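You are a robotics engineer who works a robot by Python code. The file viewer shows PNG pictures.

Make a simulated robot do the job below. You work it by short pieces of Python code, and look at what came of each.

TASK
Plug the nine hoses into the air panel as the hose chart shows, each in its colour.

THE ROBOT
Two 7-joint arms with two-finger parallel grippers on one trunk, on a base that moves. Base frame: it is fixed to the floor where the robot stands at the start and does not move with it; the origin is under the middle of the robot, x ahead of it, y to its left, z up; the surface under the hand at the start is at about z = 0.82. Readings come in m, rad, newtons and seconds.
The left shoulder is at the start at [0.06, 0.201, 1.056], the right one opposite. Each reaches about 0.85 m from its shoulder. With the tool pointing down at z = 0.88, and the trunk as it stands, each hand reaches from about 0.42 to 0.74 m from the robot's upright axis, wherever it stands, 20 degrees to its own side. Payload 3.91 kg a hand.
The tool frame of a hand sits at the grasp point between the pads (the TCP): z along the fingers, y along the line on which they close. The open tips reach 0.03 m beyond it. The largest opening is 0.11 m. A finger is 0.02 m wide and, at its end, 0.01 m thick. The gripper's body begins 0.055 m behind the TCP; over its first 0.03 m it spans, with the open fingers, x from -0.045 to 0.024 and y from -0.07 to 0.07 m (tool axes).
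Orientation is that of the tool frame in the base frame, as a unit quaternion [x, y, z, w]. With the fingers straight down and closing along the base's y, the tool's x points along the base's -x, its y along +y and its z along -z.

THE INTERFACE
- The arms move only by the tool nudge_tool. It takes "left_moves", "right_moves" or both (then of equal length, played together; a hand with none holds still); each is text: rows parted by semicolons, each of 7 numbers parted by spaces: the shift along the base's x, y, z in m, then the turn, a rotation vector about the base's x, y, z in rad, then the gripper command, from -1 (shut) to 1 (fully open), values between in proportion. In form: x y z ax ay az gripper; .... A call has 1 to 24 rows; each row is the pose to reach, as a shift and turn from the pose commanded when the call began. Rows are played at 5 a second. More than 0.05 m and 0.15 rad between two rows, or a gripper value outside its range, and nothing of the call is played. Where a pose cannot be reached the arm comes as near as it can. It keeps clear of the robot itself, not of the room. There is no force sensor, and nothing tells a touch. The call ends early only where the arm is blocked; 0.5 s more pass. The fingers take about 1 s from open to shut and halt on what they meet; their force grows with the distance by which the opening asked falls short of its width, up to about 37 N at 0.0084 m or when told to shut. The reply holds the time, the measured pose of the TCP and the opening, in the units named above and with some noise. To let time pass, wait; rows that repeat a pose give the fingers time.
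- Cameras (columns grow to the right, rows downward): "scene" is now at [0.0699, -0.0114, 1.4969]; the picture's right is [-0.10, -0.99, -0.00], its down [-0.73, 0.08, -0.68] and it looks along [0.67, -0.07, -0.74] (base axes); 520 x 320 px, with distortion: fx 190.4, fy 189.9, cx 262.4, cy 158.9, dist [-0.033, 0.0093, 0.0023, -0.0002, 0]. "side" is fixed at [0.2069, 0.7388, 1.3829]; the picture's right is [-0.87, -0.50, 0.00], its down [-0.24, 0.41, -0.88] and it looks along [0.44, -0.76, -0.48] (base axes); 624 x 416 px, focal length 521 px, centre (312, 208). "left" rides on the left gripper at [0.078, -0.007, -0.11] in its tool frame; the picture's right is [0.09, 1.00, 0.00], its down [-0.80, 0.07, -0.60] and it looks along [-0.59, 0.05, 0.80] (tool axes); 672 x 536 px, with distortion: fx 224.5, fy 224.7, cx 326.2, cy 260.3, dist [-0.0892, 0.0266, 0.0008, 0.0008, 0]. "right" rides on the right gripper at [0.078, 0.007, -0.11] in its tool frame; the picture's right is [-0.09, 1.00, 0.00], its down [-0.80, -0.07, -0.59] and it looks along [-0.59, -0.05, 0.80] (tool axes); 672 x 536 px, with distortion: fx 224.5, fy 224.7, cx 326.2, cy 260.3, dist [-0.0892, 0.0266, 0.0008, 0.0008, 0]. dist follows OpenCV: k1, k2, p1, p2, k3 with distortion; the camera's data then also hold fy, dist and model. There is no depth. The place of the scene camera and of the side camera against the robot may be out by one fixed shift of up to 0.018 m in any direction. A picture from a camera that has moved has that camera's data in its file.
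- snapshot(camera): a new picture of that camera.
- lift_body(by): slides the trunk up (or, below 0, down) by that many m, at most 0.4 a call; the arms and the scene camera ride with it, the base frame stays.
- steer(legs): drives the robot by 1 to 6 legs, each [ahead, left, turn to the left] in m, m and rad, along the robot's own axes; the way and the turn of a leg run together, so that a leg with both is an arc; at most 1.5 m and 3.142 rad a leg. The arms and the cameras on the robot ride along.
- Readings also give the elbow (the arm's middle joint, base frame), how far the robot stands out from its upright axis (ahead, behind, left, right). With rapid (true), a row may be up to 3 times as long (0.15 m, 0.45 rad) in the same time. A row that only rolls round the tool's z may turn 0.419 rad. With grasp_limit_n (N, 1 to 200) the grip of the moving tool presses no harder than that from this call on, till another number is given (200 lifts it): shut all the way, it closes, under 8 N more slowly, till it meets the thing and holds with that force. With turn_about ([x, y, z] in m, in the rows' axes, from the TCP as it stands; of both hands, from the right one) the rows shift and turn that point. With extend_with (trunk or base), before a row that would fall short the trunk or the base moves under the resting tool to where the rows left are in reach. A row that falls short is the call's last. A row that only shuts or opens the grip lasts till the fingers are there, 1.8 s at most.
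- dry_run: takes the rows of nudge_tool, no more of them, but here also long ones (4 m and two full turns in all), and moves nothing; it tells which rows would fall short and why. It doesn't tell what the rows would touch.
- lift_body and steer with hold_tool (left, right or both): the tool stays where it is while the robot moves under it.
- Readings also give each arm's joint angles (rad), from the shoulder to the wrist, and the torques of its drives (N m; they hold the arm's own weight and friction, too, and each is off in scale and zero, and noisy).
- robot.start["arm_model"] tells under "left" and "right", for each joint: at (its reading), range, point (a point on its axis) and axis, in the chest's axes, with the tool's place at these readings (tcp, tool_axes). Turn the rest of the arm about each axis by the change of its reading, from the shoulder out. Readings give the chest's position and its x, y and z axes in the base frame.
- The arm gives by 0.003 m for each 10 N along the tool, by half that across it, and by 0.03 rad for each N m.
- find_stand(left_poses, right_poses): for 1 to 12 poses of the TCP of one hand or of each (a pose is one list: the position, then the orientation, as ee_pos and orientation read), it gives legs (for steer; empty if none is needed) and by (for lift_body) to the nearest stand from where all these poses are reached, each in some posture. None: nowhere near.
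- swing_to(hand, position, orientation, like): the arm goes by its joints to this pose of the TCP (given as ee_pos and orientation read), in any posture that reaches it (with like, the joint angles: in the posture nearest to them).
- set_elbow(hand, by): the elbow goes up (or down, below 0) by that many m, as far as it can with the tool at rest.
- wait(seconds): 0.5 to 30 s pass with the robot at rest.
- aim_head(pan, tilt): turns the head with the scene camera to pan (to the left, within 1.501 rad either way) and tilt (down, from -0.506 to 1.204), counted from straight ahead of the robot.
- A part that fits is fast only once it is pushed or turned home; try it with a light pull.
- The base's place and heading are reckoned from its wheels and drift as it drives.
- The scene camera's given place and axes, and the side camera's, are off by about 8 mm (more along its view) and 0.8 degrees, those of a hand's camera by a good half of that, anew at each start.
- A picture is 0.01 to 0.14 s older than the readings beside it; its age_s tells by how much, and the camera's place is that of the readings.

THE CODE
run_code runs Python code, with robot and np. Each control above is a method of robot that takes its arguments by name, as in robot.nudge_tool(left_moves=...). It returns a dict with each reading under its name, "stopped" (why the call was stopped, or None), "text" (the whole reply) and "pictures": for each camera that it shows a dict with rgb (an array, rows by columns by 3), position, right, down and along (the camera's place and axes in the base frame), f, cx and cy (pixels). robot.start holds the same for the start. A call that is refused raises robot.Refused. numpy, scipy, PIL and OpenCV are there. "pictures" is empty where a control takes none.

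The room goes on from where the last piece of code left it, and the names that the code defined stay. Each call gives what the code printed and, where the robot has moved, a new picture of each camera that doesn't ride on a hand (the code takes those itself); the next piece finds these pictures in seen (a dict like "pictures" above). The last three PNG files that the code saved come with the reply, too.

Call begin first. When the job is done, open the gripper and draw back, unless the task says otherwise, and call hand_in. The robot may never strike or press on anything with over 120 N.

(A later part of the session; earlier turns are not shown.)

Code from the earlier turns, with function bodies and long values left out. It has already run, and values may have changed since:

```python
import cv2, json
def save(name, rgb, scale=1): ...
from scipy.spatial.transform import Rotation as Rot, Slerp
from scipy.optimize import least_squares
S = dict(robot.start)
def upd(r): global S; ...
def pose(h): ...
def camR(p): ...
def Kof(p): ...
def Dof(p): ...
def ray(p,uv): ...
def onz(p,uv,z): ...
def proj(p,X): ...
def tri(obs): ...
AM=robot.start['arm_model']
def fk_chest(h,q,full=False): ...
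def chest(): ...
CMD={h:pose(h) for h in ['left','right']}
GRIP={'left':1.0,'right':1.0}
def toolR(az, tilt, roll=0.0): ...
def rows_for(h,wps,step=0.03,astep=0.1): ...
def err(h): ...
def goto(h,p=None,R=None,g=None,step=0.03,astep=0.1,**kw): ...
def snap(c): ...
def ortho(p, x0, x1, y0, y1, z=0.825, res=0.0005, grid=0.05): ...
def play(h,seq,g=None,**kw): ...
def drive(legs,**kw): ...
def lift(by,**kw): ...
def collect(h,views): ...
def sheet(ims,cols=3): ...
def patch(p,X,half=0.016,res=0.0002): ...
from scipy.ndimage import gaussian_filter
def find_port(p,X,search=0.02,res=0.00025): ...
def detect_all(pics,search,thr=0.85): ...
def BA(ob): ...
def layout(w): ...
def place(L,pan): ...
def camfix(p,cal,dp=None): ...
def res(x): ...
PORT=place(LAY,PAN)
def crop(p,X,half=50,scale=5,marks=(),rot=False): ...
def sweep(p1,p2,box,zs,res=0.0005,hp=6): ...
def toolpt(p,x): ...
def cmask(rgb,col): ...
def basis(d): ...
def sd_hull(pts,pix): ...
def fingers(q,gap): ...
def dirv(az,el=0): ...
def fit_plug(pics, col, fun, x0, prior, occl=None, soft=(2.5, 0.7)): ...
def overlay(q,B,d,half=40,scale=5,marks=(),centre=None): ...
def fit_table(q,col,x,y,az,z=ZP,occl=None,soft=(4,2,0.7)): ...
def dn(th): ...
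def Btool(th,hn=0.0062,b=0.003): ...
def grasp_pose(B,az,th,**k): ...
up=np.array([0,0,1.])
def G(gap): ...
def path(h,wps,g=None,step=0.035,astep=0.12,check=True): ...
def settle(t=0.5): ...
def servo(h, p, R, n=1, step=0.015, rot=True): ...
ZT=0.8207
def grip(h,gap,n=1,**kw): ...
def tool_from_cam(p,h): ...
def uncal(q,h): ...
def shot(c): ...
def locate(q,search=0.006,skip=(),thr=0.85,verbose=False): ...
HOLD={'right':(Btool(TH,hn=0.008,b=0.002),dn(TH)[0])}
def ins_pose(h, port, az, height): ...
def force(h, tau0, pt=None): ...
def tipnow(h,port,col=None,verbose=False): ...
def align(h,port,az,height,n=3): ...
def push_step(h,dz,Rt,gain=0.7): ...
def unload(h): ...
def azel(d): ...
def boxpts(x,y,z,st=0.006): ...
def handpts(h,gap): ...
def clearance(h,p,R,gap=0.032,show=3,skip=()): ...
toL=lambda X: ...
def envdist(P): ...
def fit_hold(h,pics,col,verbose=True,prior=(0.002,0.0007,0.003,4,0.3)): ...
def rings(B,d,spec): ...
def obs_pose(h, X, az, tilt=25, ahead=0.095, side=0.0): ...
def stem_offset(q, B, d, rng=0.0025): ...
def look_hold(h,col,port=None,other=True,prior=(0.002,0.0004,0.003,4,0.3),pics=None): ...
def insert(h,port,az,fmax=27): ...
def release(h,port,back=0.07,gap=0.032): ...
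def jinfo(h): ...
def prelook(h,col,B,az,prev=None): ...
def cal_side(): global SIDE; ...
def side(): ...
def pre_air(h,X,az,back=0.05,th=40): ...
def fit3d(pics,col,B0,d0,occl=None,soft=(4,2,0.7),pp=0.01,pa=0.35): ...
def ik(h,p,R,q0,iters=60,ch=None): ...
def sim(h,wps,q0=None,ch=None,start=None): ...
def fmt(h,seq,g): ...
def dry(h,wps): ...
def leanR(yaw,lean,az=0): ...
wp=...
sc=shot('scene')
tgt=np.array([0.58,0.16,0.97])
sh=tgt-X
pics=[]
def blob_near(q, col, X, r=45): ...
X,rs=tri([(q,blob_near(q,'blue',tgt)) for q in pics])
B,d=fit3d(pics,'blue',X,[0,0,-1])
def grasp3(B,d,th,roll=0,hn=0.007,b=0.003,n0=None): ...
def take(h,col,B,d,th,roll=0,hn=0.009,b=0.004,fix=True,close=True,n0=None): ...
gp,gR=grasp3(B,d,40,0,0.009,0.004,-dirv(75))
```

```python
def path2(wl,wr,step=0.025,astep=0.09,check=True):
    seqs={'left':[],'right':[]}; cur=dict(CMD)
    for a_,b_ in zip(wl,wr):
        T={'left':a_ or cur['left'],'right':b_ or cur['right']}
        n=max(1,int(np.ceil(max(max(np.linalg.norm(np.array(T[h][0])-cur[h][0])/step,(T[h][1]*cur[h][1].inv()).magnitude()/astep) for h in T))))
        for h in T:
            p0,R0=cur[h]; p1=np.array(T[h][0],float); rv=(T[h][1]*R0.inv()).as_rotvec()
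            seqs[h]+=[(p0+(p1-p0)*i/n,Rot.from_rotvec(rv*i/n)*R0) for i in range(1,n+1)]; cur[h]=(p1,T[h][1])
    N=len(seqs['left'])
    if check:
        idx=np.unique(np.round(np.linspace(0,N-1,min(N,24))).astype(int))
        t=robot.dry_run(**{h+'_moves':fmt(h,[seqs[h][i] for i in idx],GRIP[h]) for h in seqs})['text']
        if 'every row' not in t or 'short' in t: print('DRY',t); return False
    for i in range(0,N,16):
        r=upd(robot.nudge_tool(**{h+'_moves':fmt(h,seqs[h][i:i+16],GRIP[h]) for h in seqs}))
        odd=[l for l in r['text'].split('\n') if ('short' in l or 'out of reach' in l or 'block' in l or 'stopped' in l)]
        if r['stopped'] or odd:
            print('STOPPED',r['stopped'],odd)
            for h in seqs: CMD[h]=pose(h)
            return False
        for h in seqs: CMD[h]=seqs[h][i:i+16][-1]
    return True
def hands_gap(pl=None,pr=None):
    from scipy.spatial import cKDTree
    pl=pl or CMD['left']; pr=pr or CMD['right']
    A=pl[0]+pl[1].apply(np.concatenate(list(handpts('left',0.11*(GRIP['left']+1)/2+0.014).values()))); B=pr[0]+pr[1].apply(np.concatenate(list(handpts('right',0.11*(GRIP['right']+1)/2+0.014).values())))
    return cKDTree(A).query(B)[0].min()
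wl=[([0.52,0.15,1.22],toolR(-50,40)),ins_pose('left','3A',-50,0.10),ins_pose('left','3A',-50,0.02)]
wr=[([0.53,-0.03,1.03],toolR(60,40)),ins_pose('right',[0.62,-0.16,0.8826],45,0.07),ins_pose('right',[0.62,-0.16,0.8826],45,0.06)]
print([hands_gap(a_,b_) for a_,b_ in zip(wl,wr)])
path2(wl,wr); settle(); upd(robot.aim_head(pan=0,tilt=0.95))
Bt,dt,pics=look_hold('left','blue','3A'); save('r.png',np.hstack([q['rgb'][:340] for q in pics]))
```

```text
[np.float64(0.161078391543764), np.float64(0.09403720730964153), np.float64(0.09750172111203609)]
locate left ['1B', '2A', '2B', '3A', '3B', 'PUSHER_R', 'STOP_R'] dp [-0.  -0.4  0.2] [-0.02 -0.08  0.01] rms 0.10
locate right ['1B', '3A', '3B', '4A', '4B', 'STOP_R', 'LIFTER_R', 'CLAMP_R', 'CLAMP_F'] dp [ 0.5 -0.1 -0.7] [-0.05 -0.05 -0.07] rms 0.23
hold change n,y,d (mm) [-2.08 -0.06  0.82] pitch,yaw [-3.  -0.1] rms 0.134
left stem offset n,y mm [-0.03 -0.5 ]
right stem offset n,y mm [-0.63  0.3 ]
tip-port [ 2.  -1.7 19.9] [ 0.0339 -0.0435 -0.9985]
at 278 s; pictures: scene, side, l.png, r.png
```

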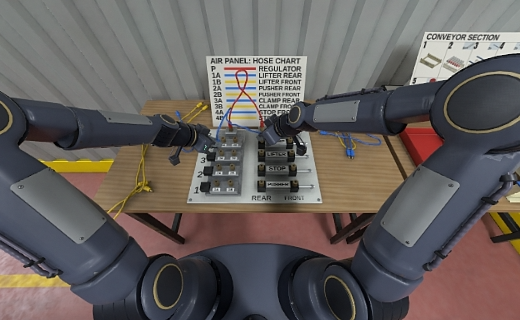

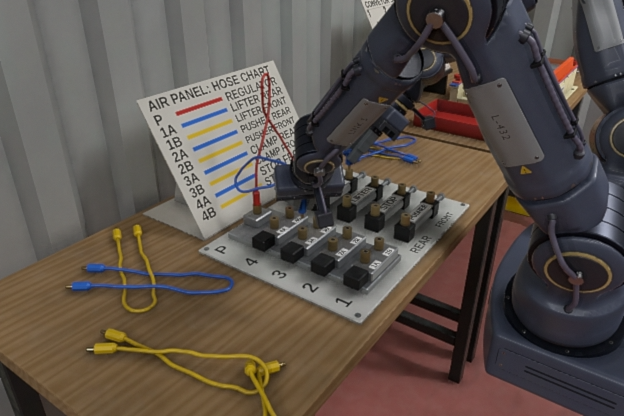

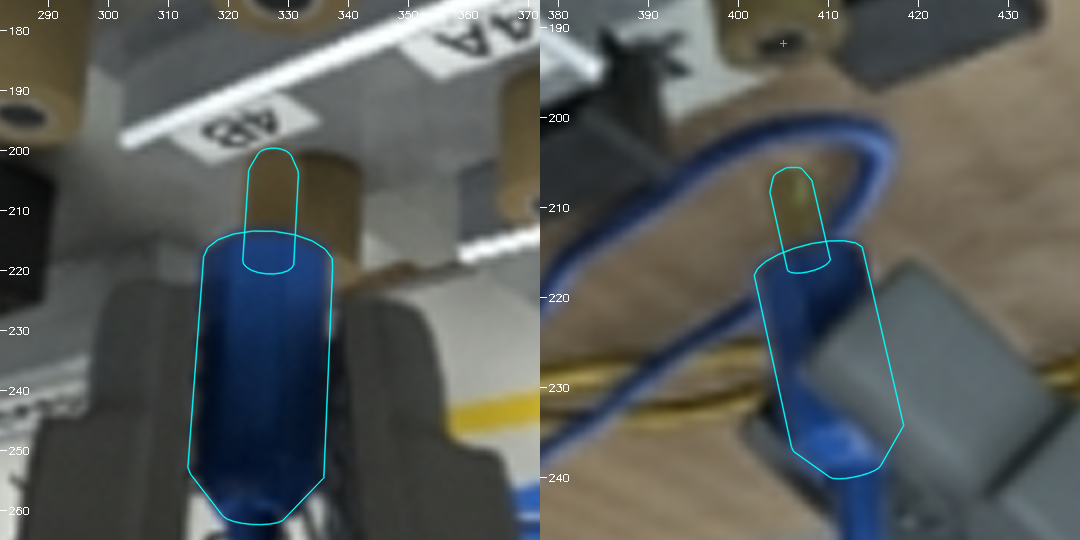

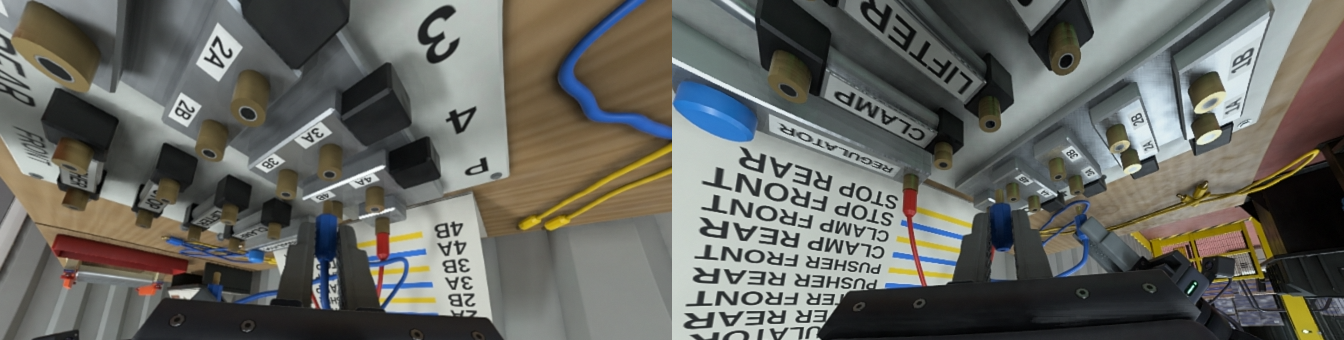

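```python
HOLD['left']=(Bt+dn(40)[1]*-0.0003,dt)
if insert('left','3A',-50): release('left','3A',back=0.06)
```

```text
tip error mm [0.08 0.9  0.51] 6 ports
tip error mm [ 0.04  0.1  -0.27] 6 ports
-0.5,-0.5,-2.2/-2N 0.5,-0.2,-3.4/2N 0.4,-0.3,-4.6/4N 0.4,-0.3,-6.0/2N 0.5,-0.3,-8.2/4N 0.4,-0.3,-9.5/10N 0.4,-0.2,-10.6/15N 0.4,-0.2,-13.4/13N 0.4,0.2,-15.1/16N 0.3,0.3,-15.0/23N | ports 4 gap 0.0143 ok True
pull 6.5 N: depth -14.9 -> -14.9
at 289 s; pictures: scene, side, l.png, r.png
```

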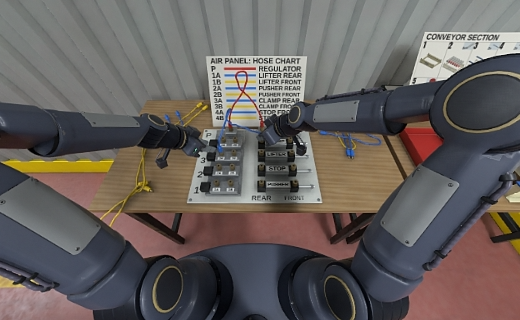

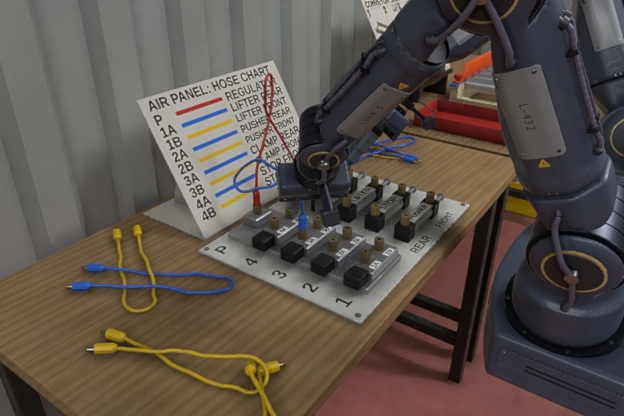

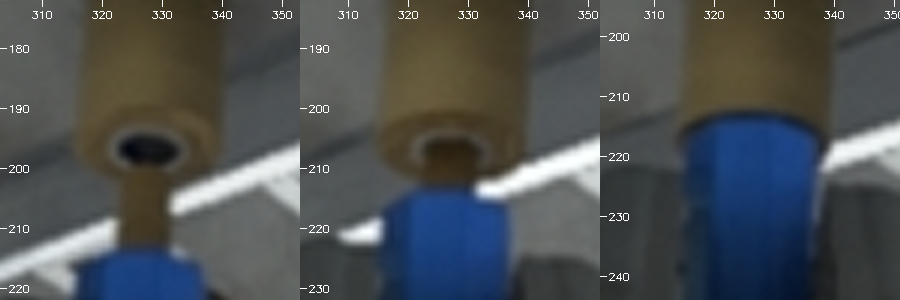

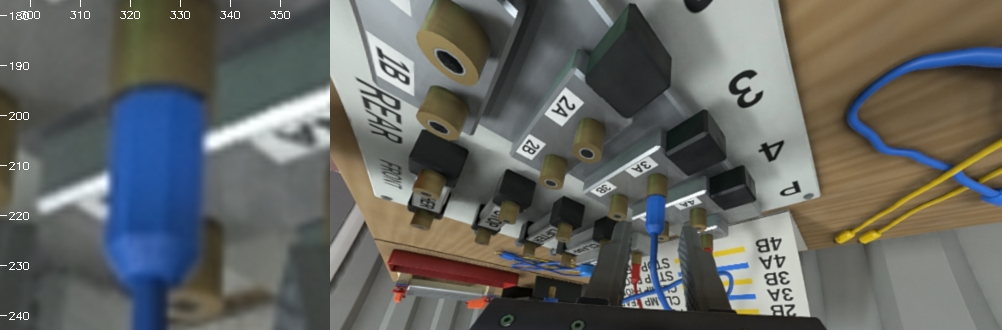

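```python
ip,iR=ins_pose('right','CLAMP_R',45,0.025)
op,oR=obs_pose('left',PORT['CLAMP_R']+up*0.05,-38,33,0.12); print(op,hands_gap((op,oR),(ip,iR)),clearance('left',op,oR,0.08))
path('left',[(CMD['left'][0]+[-0.07,0.02,0.05],CMD['left'][1])],g=G(0.08))
path2([(op,oR)],[(ip,iR)]); settle()
Bt,dt,pics=look_hold('right','blue','CLAMP_R'); save('r.png',np.hstack([q['rgb'][:340] for q in pics]))
```

```text
[ 0.5962 -0.0876  1.0139] 0.02709751288286601 [(79.7, 'finger', '3A'), (100.7, 'finger', '3B'), (103.0, 'finger', 'STOP_R')]
locate right ['4A', '4B', 'LIFTER_R', 'CLAMP_R', 'CLAMP_F'] dp [-0.4 -0.5 -0.6] [ 0.02 -0.01 -0.  ] rms 0.07
locate left ['3B', '4A', '4B', 'PUSHER_F', 'STOP_R', 'STOP_F', 'LIFTER_R', 'LIFTER_F', 'CLAMP_R'] dp [-0.   0.2 -0.4] [-0.01 -0.02 -0.02] rms 0.10
hold change n,y,d (mm) [ 2.7   0.21 -1.31] pitch,yaw [-1.5  0. ] rms 0.201
right stem offset n,y mm [ 0. -0.]
left stem offset n,y mm [-0.4   0.04]
tip-port [-2.7 -0.9 26.4] [ 0.0159  0.0191 -0.9997]
at 294 s; pictures: scene, side, l.png, r.png
```

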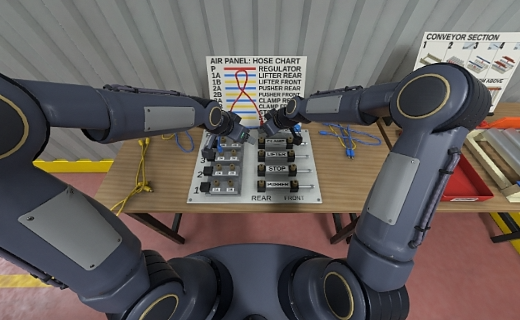

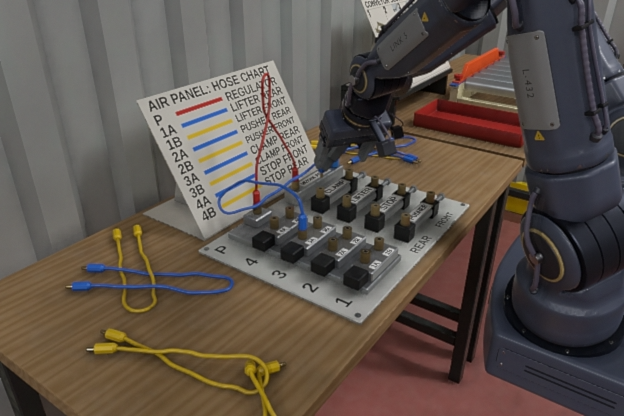

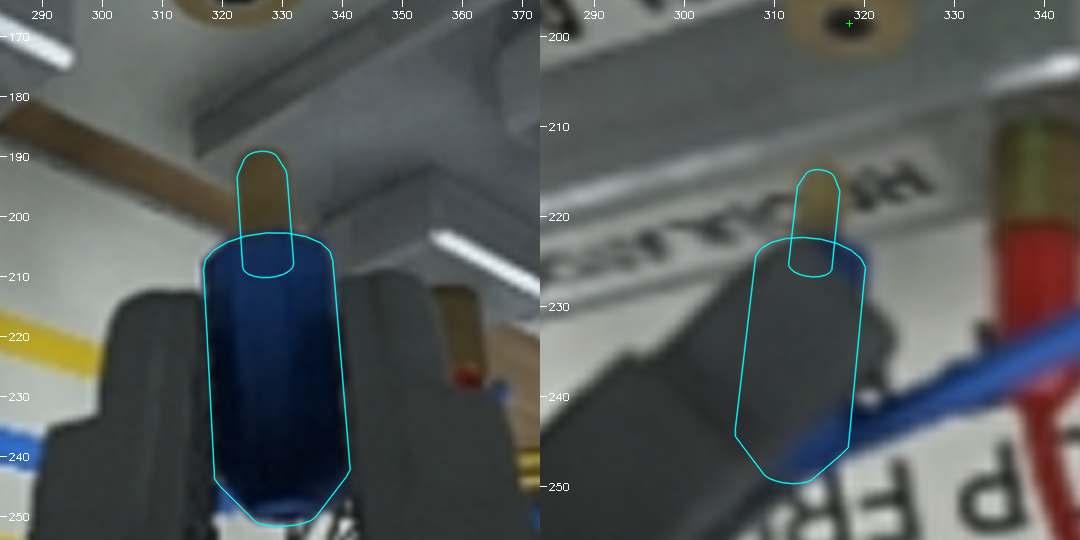

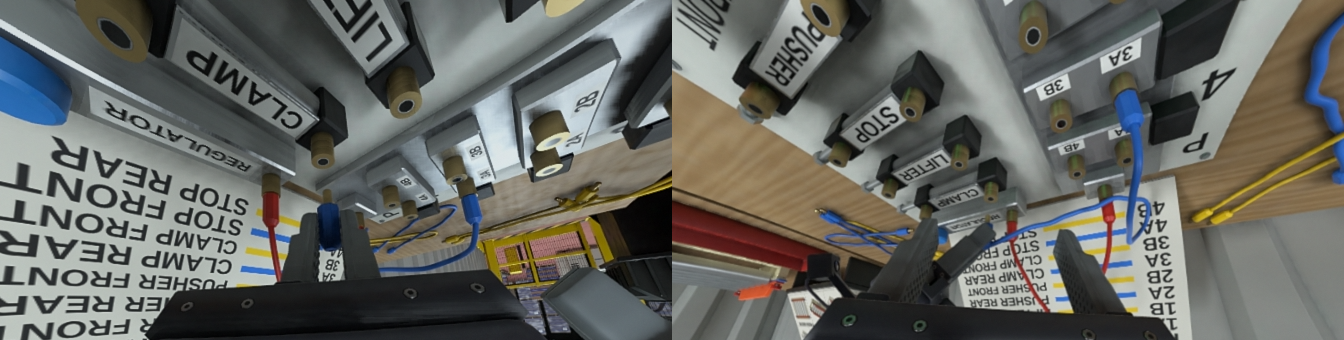

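```python
HOLD['right']=(Bt+dn(40)[1]*-0.0003,dt)
path('left',[(CMD['left'][0]+[-0.06,0.05,0.06],CMD['left'][1])])
if insert('right','CLAMP_R',40):
    if release('right','CLAMP_R',back=0.08):
        path2([([0.5,0.2,1.15],toolR(-20,20))],[([0.50,-0.36,1.12],toolR(30,30))]); settle()
        save('sc.png',np.hstack([crop(shot('scene'),[250,120],65,4.5),crop(side(),[290,170],100,585/200)]))
```

```text
tip error mm [-0.77  0.48 -0.52] 8 ports
tip error mm [-0.25 -0.26  0.8 ] 8 ports
-0.2,0.9,-1.1/1N -0.2,0.2,-2.2/4N -0.0,-0.2,-4.0/5N -0.0,-0.2,-5.1/6N -0.0,-0.2,-7.8/6N -0.0,-0.3,-8.5/9N 0.0,-0.2,-9.5/12N 0.1,-0.3,-10.5/15N -0.0,-0.3,-14.2/11N 0.0,-0.3,-14.4/19N | ports 4 gap 0.0138 ok True
pull 5.2 N: depth -14.2 -> -14.3
at 310 s; pictures: scene, side, l.png, r.png, sc.png
```

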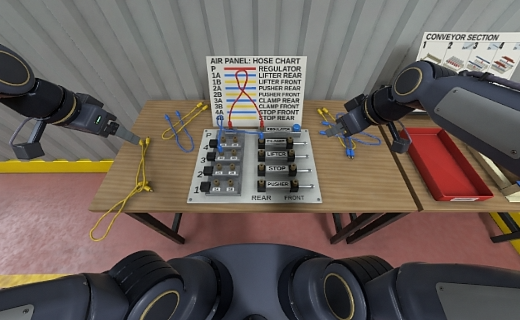

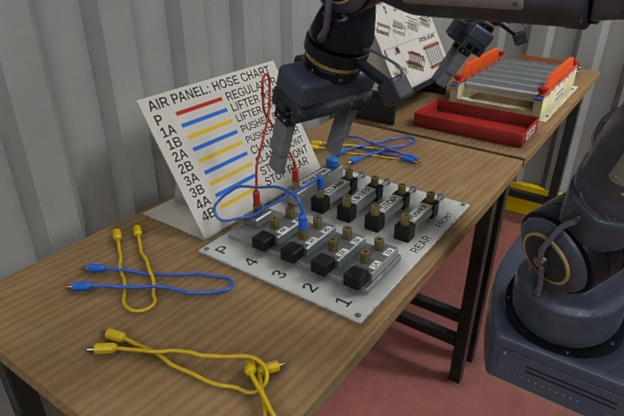

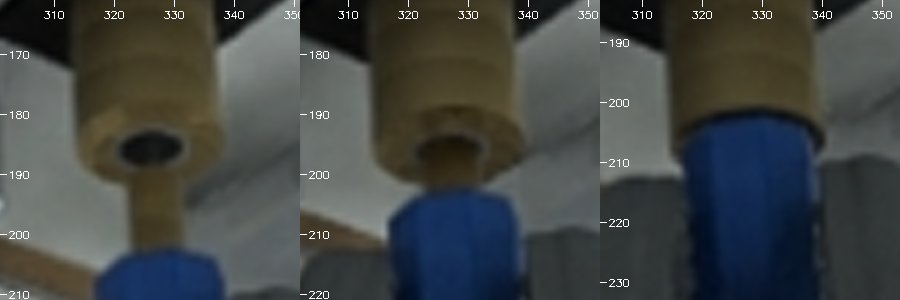

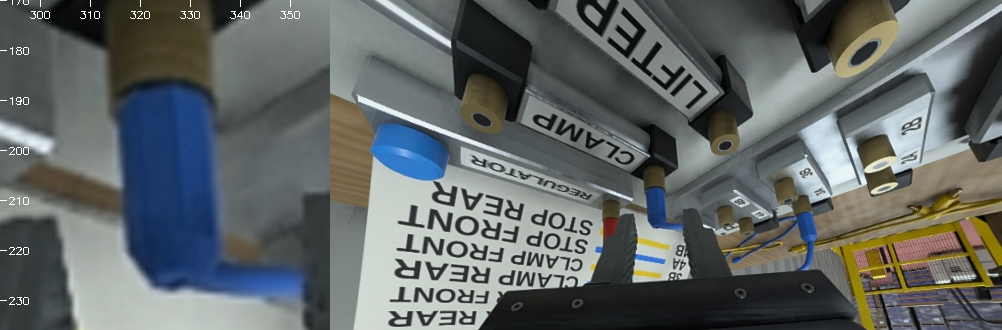

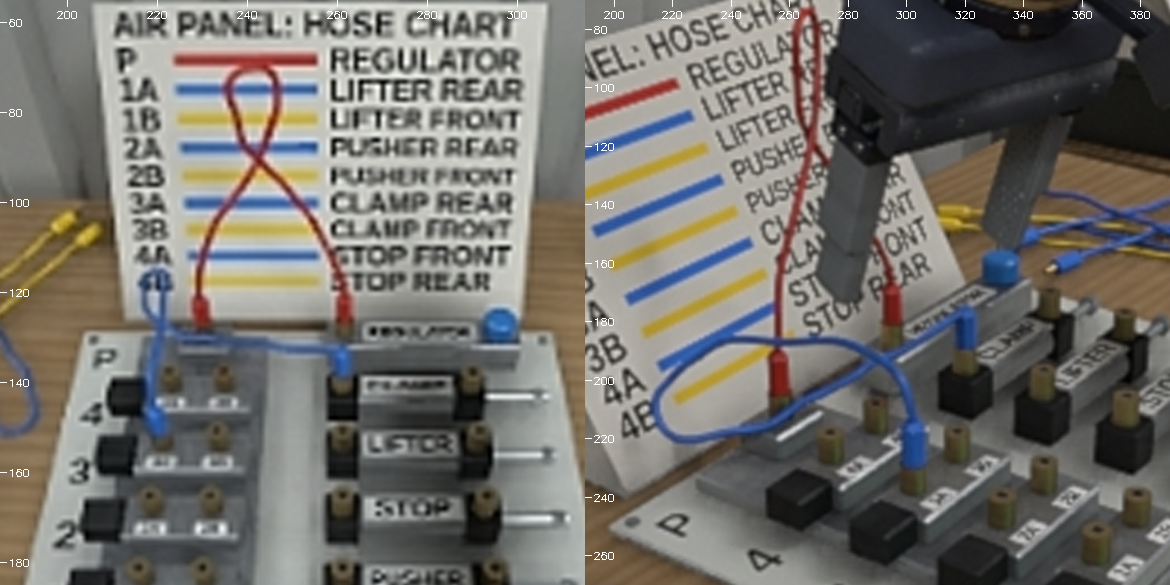

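```python
path('left',[([0.58,0.30,0.97],toolR(-5,0))],g=1.0); settle(); a=shot('left')
path('left',[([0.57,0.33,0.95],toolR(80,10))]); settle(); b=shot('left')
save('l.png',np.hstack([ortho(q,0.42,0.70,0.22,0.47,z=0.828,res=0.0004) for q in(a,b)]))
save('r.png',crop(side(),[250,370],45,8))
```

```text
at 316 s; pictures: scene, side, l.png, r.png
```

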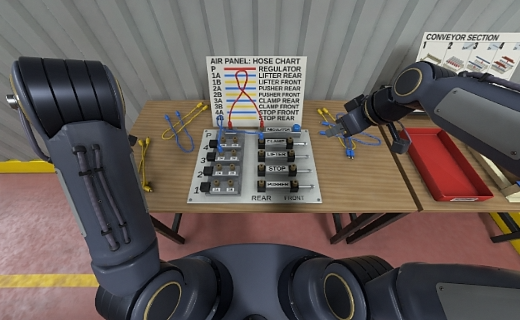

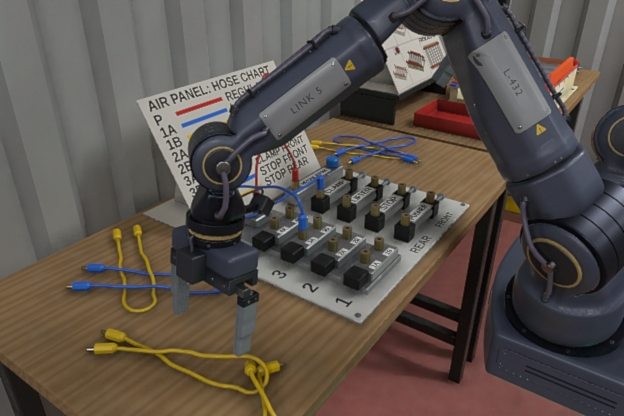

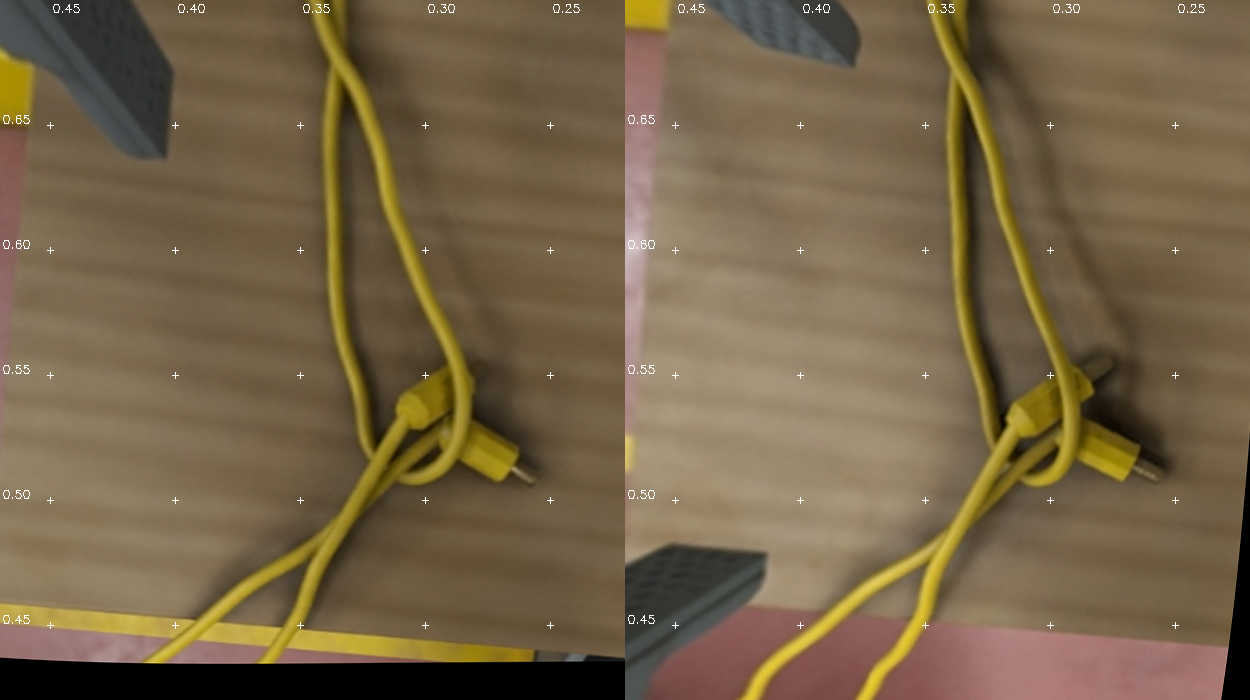

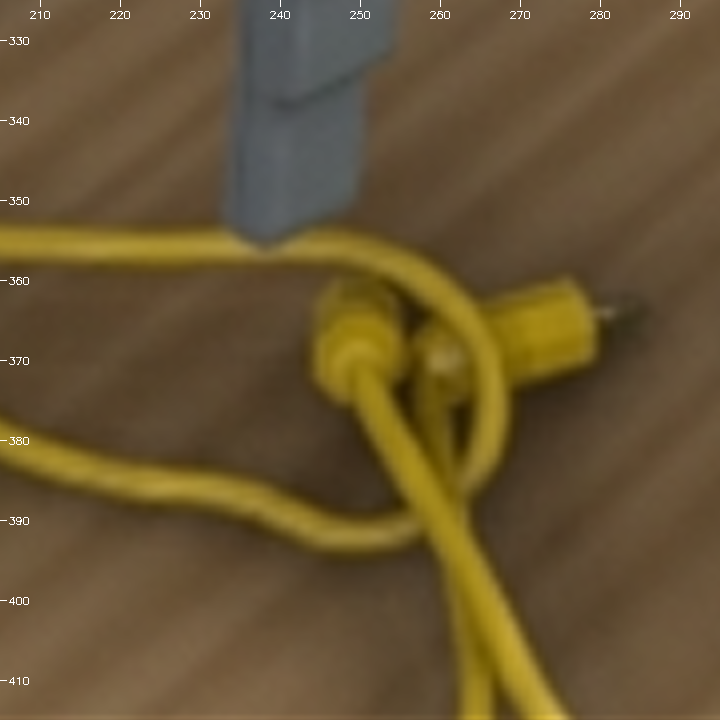

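```python
path('left',[([0.74,0.36,0.96],toolR(60,0))]); settle(); a=shot('left')
save('l.png',ortho(a,0.64,0.86,0.26,0.46,z=0.828,res=0.0004))
B,az=fit_table(a,'yellow',0.755,0.385,25)
```

```text
plug 0.7559 0.3663 az 32.5  rms 0.139
at 318 s; pictures: scene, side, l.png
```

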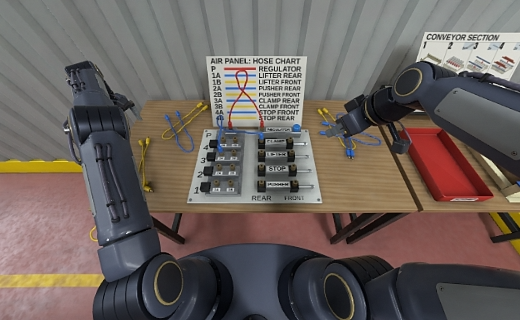

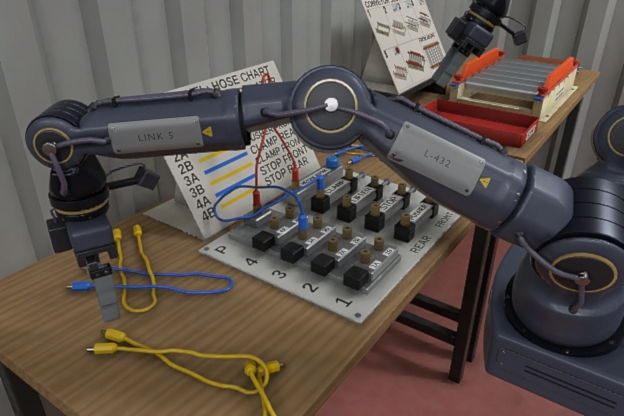

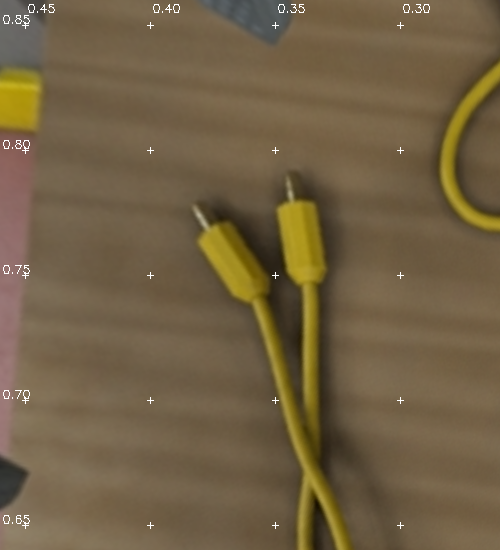

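```python
d=dirv(az); gp,gR=grasp3(B,d,40,0,0.0062,-0.011)
wp=[([0.70,0.34,1.0],leanR(120,20,20)),(gp+up*0.08,gR),(gp+up*0.03,gR)]
sim('left',wp+[(gp,gR),(gp+[0.12,0.01,0.005],gR)])
print(dry('left',wp+[(gp,gR),(gp+[0.12,0.01,0.005],gR)]))
```

```text
[-0.17  0.76 -1.1   1.28  0.59  0.9   1.28] err 0.0001 margin 1.11
[-0.11  0.9  -0.94  1.51  2.14  0.15  1.39] err 0.0000 margin 0.72
[-0.12  1.1  -1.08  1.5   2.32  0.3   1.4 ] err 0.0000 margin 0.54
[-0.11  1.2  -1.11  1.48  2.42  0.35  1.39] err 0.0000 margin 0.44
[ 0.37  1.15 -0.17  0.84  1.98 -0.29  1.15] err 0.0001 margin 0.80
every row is in reach
at 318 s; pictures: scene, side
```

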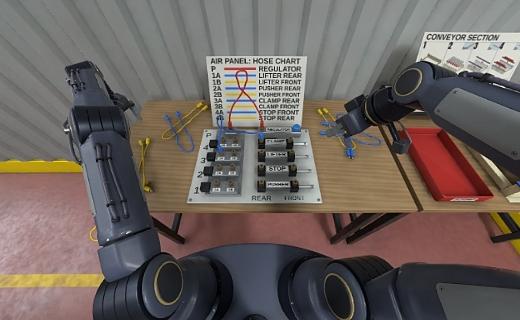

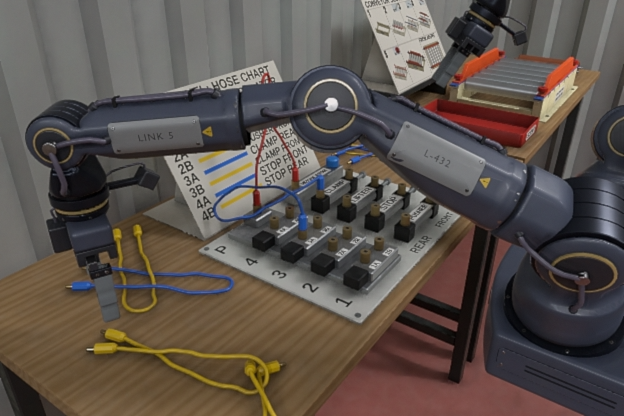

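```python
path('left',wp,g=G(0.023)); jinfo('left')
ok=take('left','yellow',B,d,40,hn=0.0062,b=-0.011); print(ok)
if ok:
    ims=[]
    for k in range(2):
        goto('left',CMD['left'][0]+[0.06,0.008,0.002],step=0.012); settle(); ims.append(crop(shot('scene'),[135,185],65,4))
    save('r.png',np.hstack(ims)); jinfo('left')
```

```text
left q [-0.115, 1.082, -1.065, 1.497, 2.288, 0.284, 1.412] elbow [0.4785, 0.09, 1.217]
last fix y,d mm [-0.7 -0.6] yaw -0.9 rms 0.15
gap 0.0135 F [-0.6 -0.5 -0.8]
hold change n,y,d (mm) [0.01 0.37 0.7 ] pitch,yaw [0. 0.] rms 0.146
True
left q [0.361, 1.148, -0.223, 0.834, 2.089, -0.276, 1.094] elbow [0.4812, 0.2141, 1.1502]
at 332 s; pictures: scene, side, l.png, r.png
```

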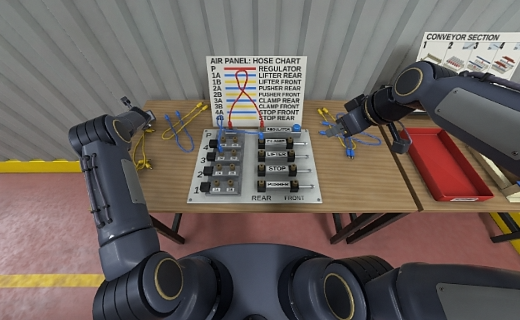

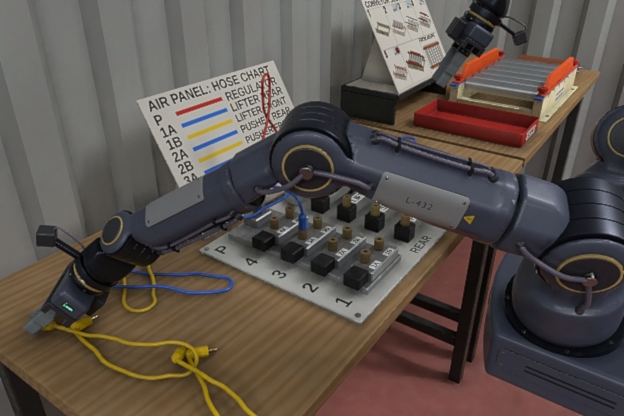

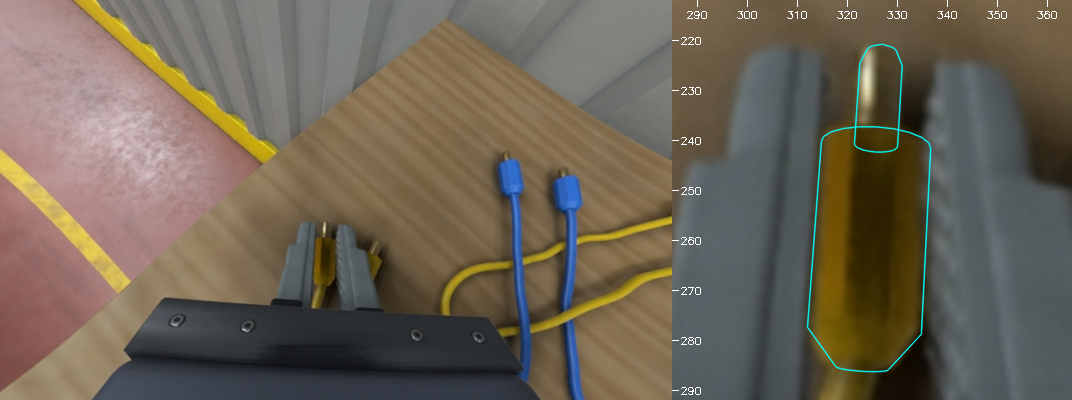

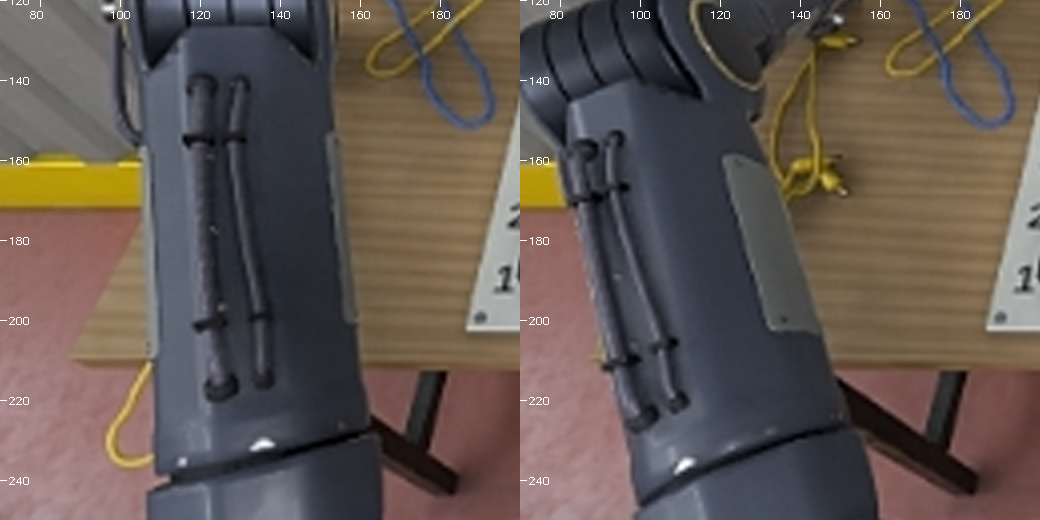

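```python
goto('left',CMD['left'][0]-up*0.004); q=shot('left'); Bw=toolpt(q,HOLD['left'][0]); dw=q['tR'].apply(HOLD['left'][1])
grip('left',0.03,2); goto('left',CMD['left'][0]+up*0.012-dw*0.015)
q=shot('left'); B,az=fit_table(q,'yellow',Bw[0],Bw[1],azel(dw)[0],occl=[fingers(q,q['gap'])])
ok=take('left','yellow',B,dirv(az),40,hn=0.0065,b=0.004); print(ok)
if ok:
    ims=[]
    for p_,R_ in [([0.80,0.32,0.98],toolR(20,50,180)),([0.72,0.24,1.12],toolR(0,50,180)),([0.68,0.2,1.22],toolR(-10,50,180))]:
        if not path('left',[(p_,R_)],step=0.018): break
        settle(); ims.append(side()['rgb'][130:,:400])
    save('r.png',np.hstack(ims)); jinfo('left')
```

```text
plug 0.8635 0.3825 az 12.6  rms 0.126
last fix y,d mm [-1.4 -1.2] yaw 1.7 rms 0.14
gap 0.0136 F [-0.7 -0.5 -0.3]
hold change n,y,d (mm) [-0.01  0.8   1.91] pitch,yaw [-0. -0.] rms 0.194
True
left q [1.258, 0.162, 1.264, 1.515, 2.745, -0.71, -0.143] elbow [0.2088, 0.2511, 1.3526]
at 346 s; pictures: scene, side, l.png, r.png
```

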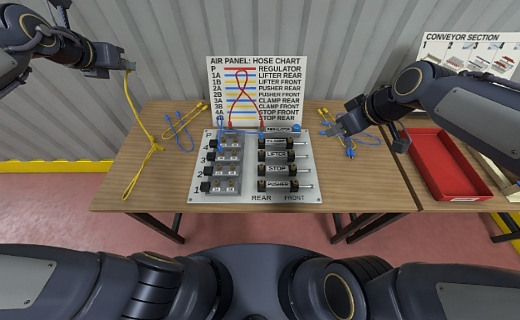

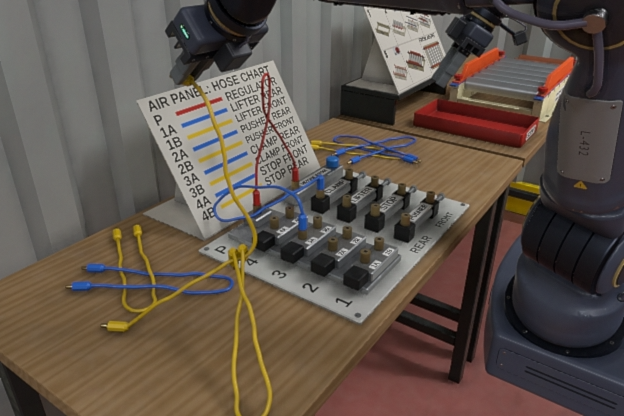

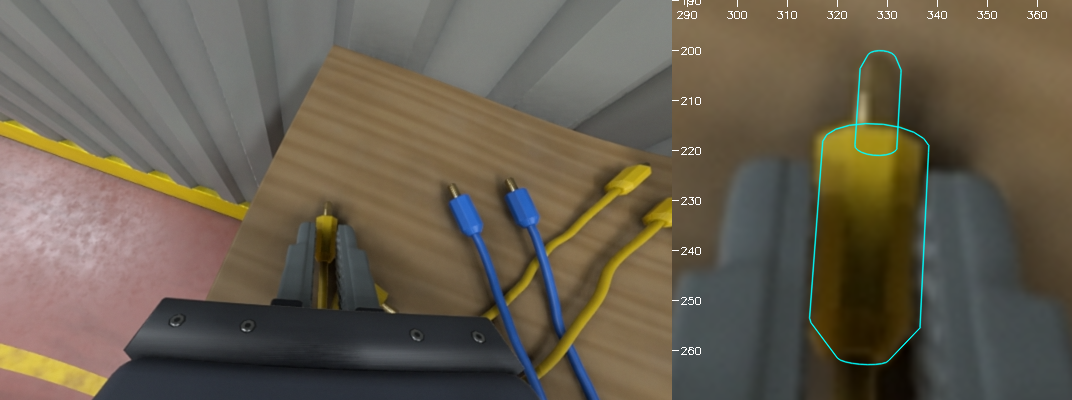

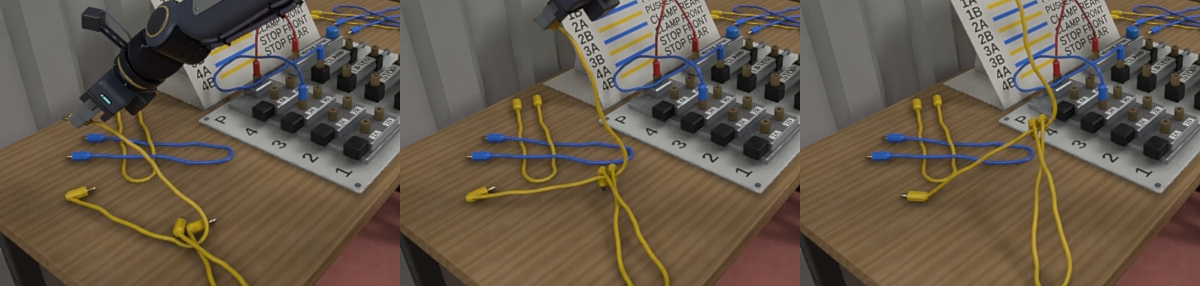

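```python
ims=[]
for p_,R_ in [([0.74,0.24,1.26],toolR(-5,60,180)),([0.78,0.27,1.31],toolR(0,70,180)),([0.78,0.27,1.36],toolR(0,75,180))]:
    if not path('left',[(p_,R_)],step=0.012): break
    settle(); ims.append(crop(side(),[180,290],110,2))
save('r.png',np.hstack(ims)); jinfo('left')
```

```text
left q [0.869, 0.41, 1.129, 1.04, 2.278, -0.604, 0.105] elbow [0.2842, 0.2866, 1.3129]
at 357 s; pictures: scene, side, r.png
```

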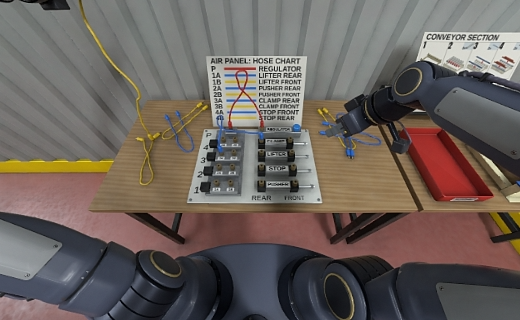

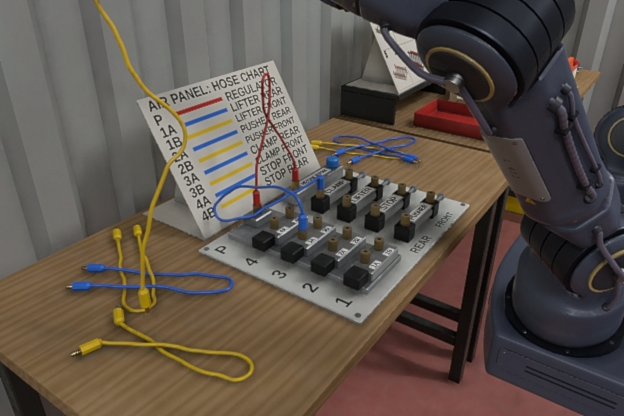

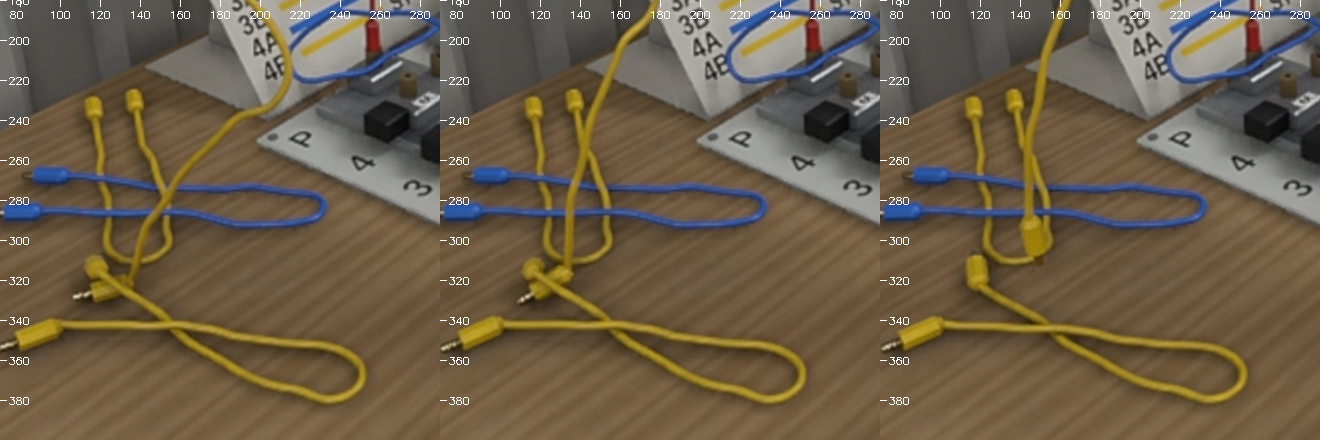

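```python
def swing(h,p,R,like=None):
    kw={} if like is None else {'like':[float(v) for v in like]}
    try: r=upd(robot.swing_to(hand=h,position=[float(v) for v in p],orientation=[float(v) for v in R.as_quat()],**kw))
    except robot.Refused as e: print('refused',e); return False
    mp,mR=pose(h)
    if r['stopped'] or np.linalg.norm(mp-p)>0.005: print('swing:',r['stopped'],mp); CMD[h]=pose(h); return False
    CMD[h]=(np.array(p,float),R); return True
QL=[0.19,0.047,-0.375,1.117,0.393,1.593,-1.269]
path('left',[([0.72,0.27,1.42],toolR(0,80,180)),([0.63,0.27,1.43],toolR(0,80,180))],step=0.015); jinfo('left')
t0=S['time']; print(swing('left',np.array([0.56,0.26,1.33]),toolR(-40,42),QL),S['time']-t0); settle(2); jinfo('left'); print(S['left_finger_gap'])
upd(robot.aim_head(pan=0.45,tilt=0.8)); sc=shot('scene'); save('sc.png',sc['rgb'],2)
```

```text
left q [1.901, 0.384, 2.283, 1.342, 2.176, -0.723, 0.223] elbow [0.1619, 0.3128, 1.3109]
refused it found no way there; nothing moved
False 0.0
left q [1.899, 0.382, 2.281, 1.342, 2.178, -0.723, 0.222] elbow [0.1593, 0.3127, 1.3098]
0.0136
at 364 s; pictures: scene, side, sc.png
```

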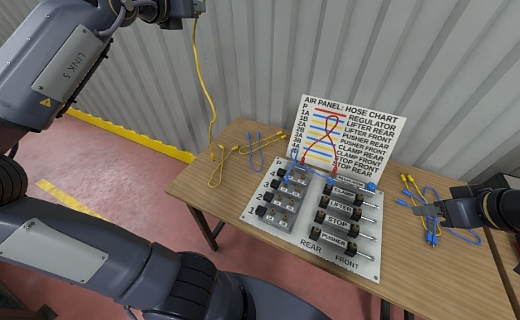

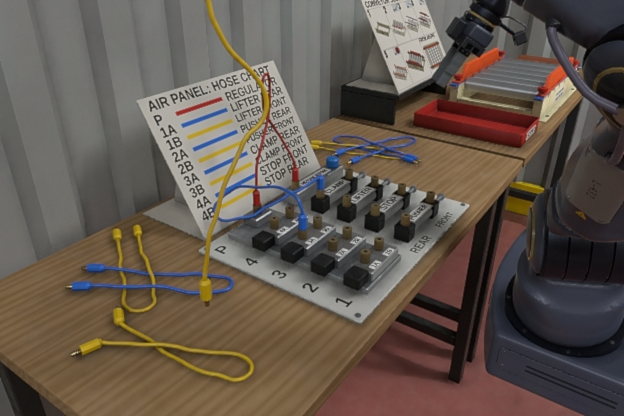

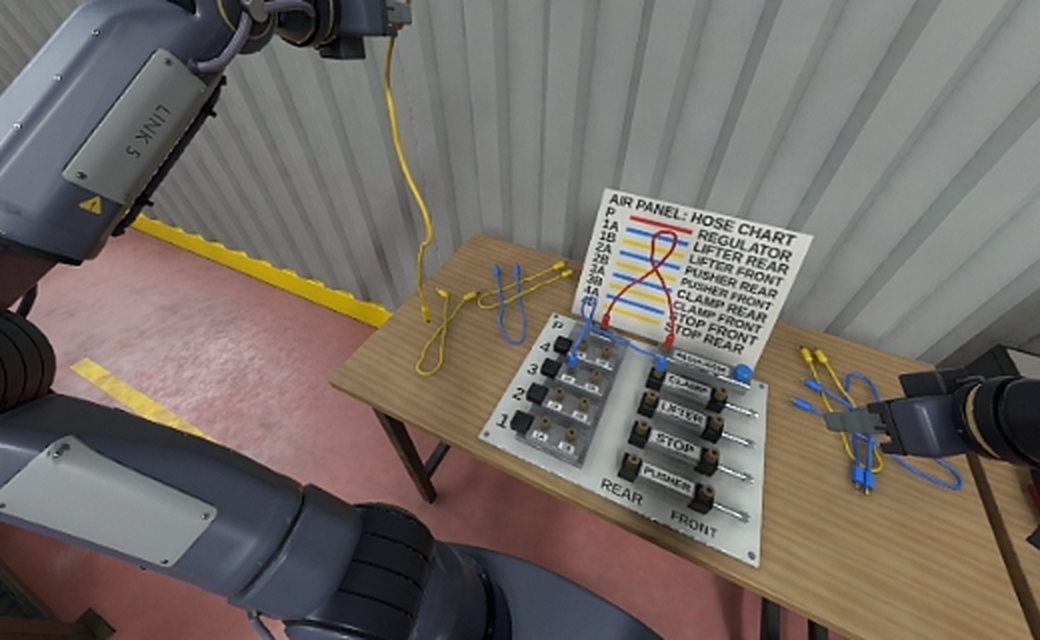

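```python
def fk(h,q):
    cp,cR=chest(); tp,tR=fk_chest(h,q); return cp+cR@tp,Rot.from_matrix(cR@tR)
def jpath(h,q1,n,q0=None):
    q0=np.array(S[h+'_joint angles'] if q0 is None else q0); q1=np.array(q1); p0=fk(h,q0)[0]; p1=fk(h,q1)[0]; out=[]; lim=np.array(AM[h]['range'])
    for s in np.arange(1,n+1)/n:
        qs=q0+(q1-q0)*s; pt=p0+(p1-p0)*s
        r=least_squares(lambda q:np.r_[(fk(h,q)[0]-pt)*30,q-qs],np.clip(qs,lim[:,0]+0.06,lim[:,1]-0.06),bounds=(lim[:,0]+0.05,lim[:,1]-0.05)); out.append(r.x)
    return out
def describe(h,q):
    p,R=fk(h,q); cp,cR=chest(); pts=fk_chest(h,q,True)[2]
    print(np.round(q,2),'tcp',np.round(p,2),'z',np.round(R.apply([0,0,1]),2),'x',np.round(R.apply([1,0,0]),2),'elbow',np.round(cp+cR@pts[3],2))
q1,e,m=ik('left',[0.58,0.26,1.43],toolR(-30,75,180),[0.084,-0.307,-0.23,1.382,0.895,1.059,1.991]); print(e,m)
JP=jpath('left',q1,6)
for q in JP: describe('left',q)
```

```text
0.00018869130199398546 0.7859831715091863
[ 1.81  0.58  2.29  1.49  2.01 -0.49  0.53] tcp [0.62 0.27 1.43] z [ 0.99 -0.12  0.06] x [-0.02  0.3   0.95] elbow [0.16 0.36 1.26]
[ 1.28 -0.37  1.06  1.55  1.75 -0.5   0.84] tcp [0.62 0.27 1.43] z [0.8  0.6  0.01] x [ 0.28 -0.39  0.88] elbow [0.15 0.1  1.39]
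[ 1.09 -0.39  0.62  1.63  1.43  0.23  1.15] tcp [0.61 0.27 1.43] z [0.98 0.19 0.07] x [ 0.03 -0.48  0.88] elbow [0.12 0.1  1.39]
[ 0.87 -0.26  0.32  1.46  1.13  0.74  1.45] tcp [0.6  0.26 1.43] z [ 0.98 -0.19 -0.03] x [-0.05 -0.37  0.93] elbow [0.13 0.15 1.39]
[ 0.53 -0.16  0.02  1.29  0.93  1.01  1.76] tcp [0.59 0.26 1.43] z [ 0.91 -0.39 -0.13] x [ 0.04 -0.23  0.97] elbow [0.14 0.19 1.38]
[ 0.16 -0.1  -0.31  1.12  0.76  1.22  2.07] tcp [0.58 0.26 1.43] z [ 0.84 -0.48 -0.26] x [ 0.22 -0.13  0.97] elbow [0.16 0.21 1.37]
at 364 s; pictures: none, as the robot has not moved
```

```python
def jpath(h,q1,n,q0=None,wp=30):
    q0=np.array(S[h+'_joint angles'] if q0 is None else q0); q1=np.array(q1); p0=fk(h,q0)[0]; p1=fk(h,q1)[0]; lim=np.array(AM[h]['range'])
    ss=np.arange(1,n)/n; X0=np.array([q0+(q1-q0)*s for s in ss]); lo=np.tile(lim[:,0]+0.08,n-1); hi=np.tile(lim[:,1]-0.08,n-1)
    cp,cR=chest()
    def f(x):
        Q=np.vstack([q0,x.reshape(-1,7),q1])
        return np.r_[np.diff(Q,axis=0).ravel()*n/2,np.concatenate([(cp+cR@fk_chest(h,q)[0]-(p0+(p1-p0)*s))*wp for q,s in zip(Q[1:-1],ss)])]
    r=least_squares(f,np.clip(X0.ravel(),lo+1e-3,hi-1e-3),bounds=(lo,hi),max_nfev=40)
    return list(r.x.reshape(-1,7))+[q1]
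JP=jpath('left',q1,8)
for q in JP: describe('left',q)
```

```text
[ 1.68  0.05  1.85  1.27  1.94 -0.79  0.45] tcp [0.66 0.27 1.43] z [ 0.89  0.4  -0.23] x [ 0.32 -0.17  0.93] elbow [0.19 0.22 1.37]
[ 1.46 -0.23  1.37  1.41  1.77 -0.69  0.68] tcp [0.64 0.27 1.43] z [ 0.78  0.62 -0.06] x [ 0.36 -0.36  0.86] elbow [0.18 0.13 1.39]
[ 1.25 -0.35  1.01  1.57  1.6  -0.41  0.92] tcp [0.62 0.27 1.44] z [0.83 0.55 0.06] x [ 0.24 -0.46  0.85] elbow [0.15 0.1  1.39]
[ 1.05 -0.37  0.71  1.64  1.42 -0.06  1.15] tcp [0.61 0.27 1.43] z [0.93 0.35 0.09] x [ 0.08 -0.46  0.89] elbow [0.12 0.11 1.39]
[ 0.84 -0.33  0.43  1.61  1.24  0.29  1.38] tcp [0.6  0.27 1.43] z [0.99 0.09 0.07] x [-0.03 -0.36  0.93] elbow [0.11 0.13 1.39]
[ 0.63 -0.27  0.17  1.5   1.07  0.62  1.61] tcp [0.6  0.26 1.43] z [ 0.99 -0.15  0.  ] x [-0.04 -0.24  0.97] elbow [0.12 0.16 1.38]
[ 0.4  -0.19 -0.08  1.33  0.91  0.93  1.84] tcp [0.59 0.26 1.43] z [ 0.93 -0.36 -0.1 ] x [ 0.05 -0.15  0.99] elbow [0.13 0.19 1.38]
[ 0.16 -0.1  -0.31  1.12  0.76  1.22  2.07] tcp [0.58 0.26 1.43] z [ 0.84 -0.48 -0.26] x [ 0.22 -0.13  0.97] elbow [0.16 0.21 1.37]
at 364 s; pictures: none, as the robot has not moved
```

```python
def run_jpath(h,JP):
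    for q in JP:
        p,R=fk(h,q)
        if not swing(h,p,R,q): jinfo(h); return False
        if np.abs(np.array(S[h+'_joint angles'])-q).max()>0.4: print('other posture',np.round(q,2),S[h+'_joint angles'])
    return True
t0=S['time']; print(run_jpath('left',JP),S['time']-t0); jinfo('left'); print(S['left_finger_gap'])
```

```text
True 12.199999999999989
left q [0.237, -0.101, -0.25, 1.129, 0.775, 1.227, 2.061] elbow [0.1589, 0.2031, 1.3748]
0.0136
at 377 s; pictures: scene, side
```

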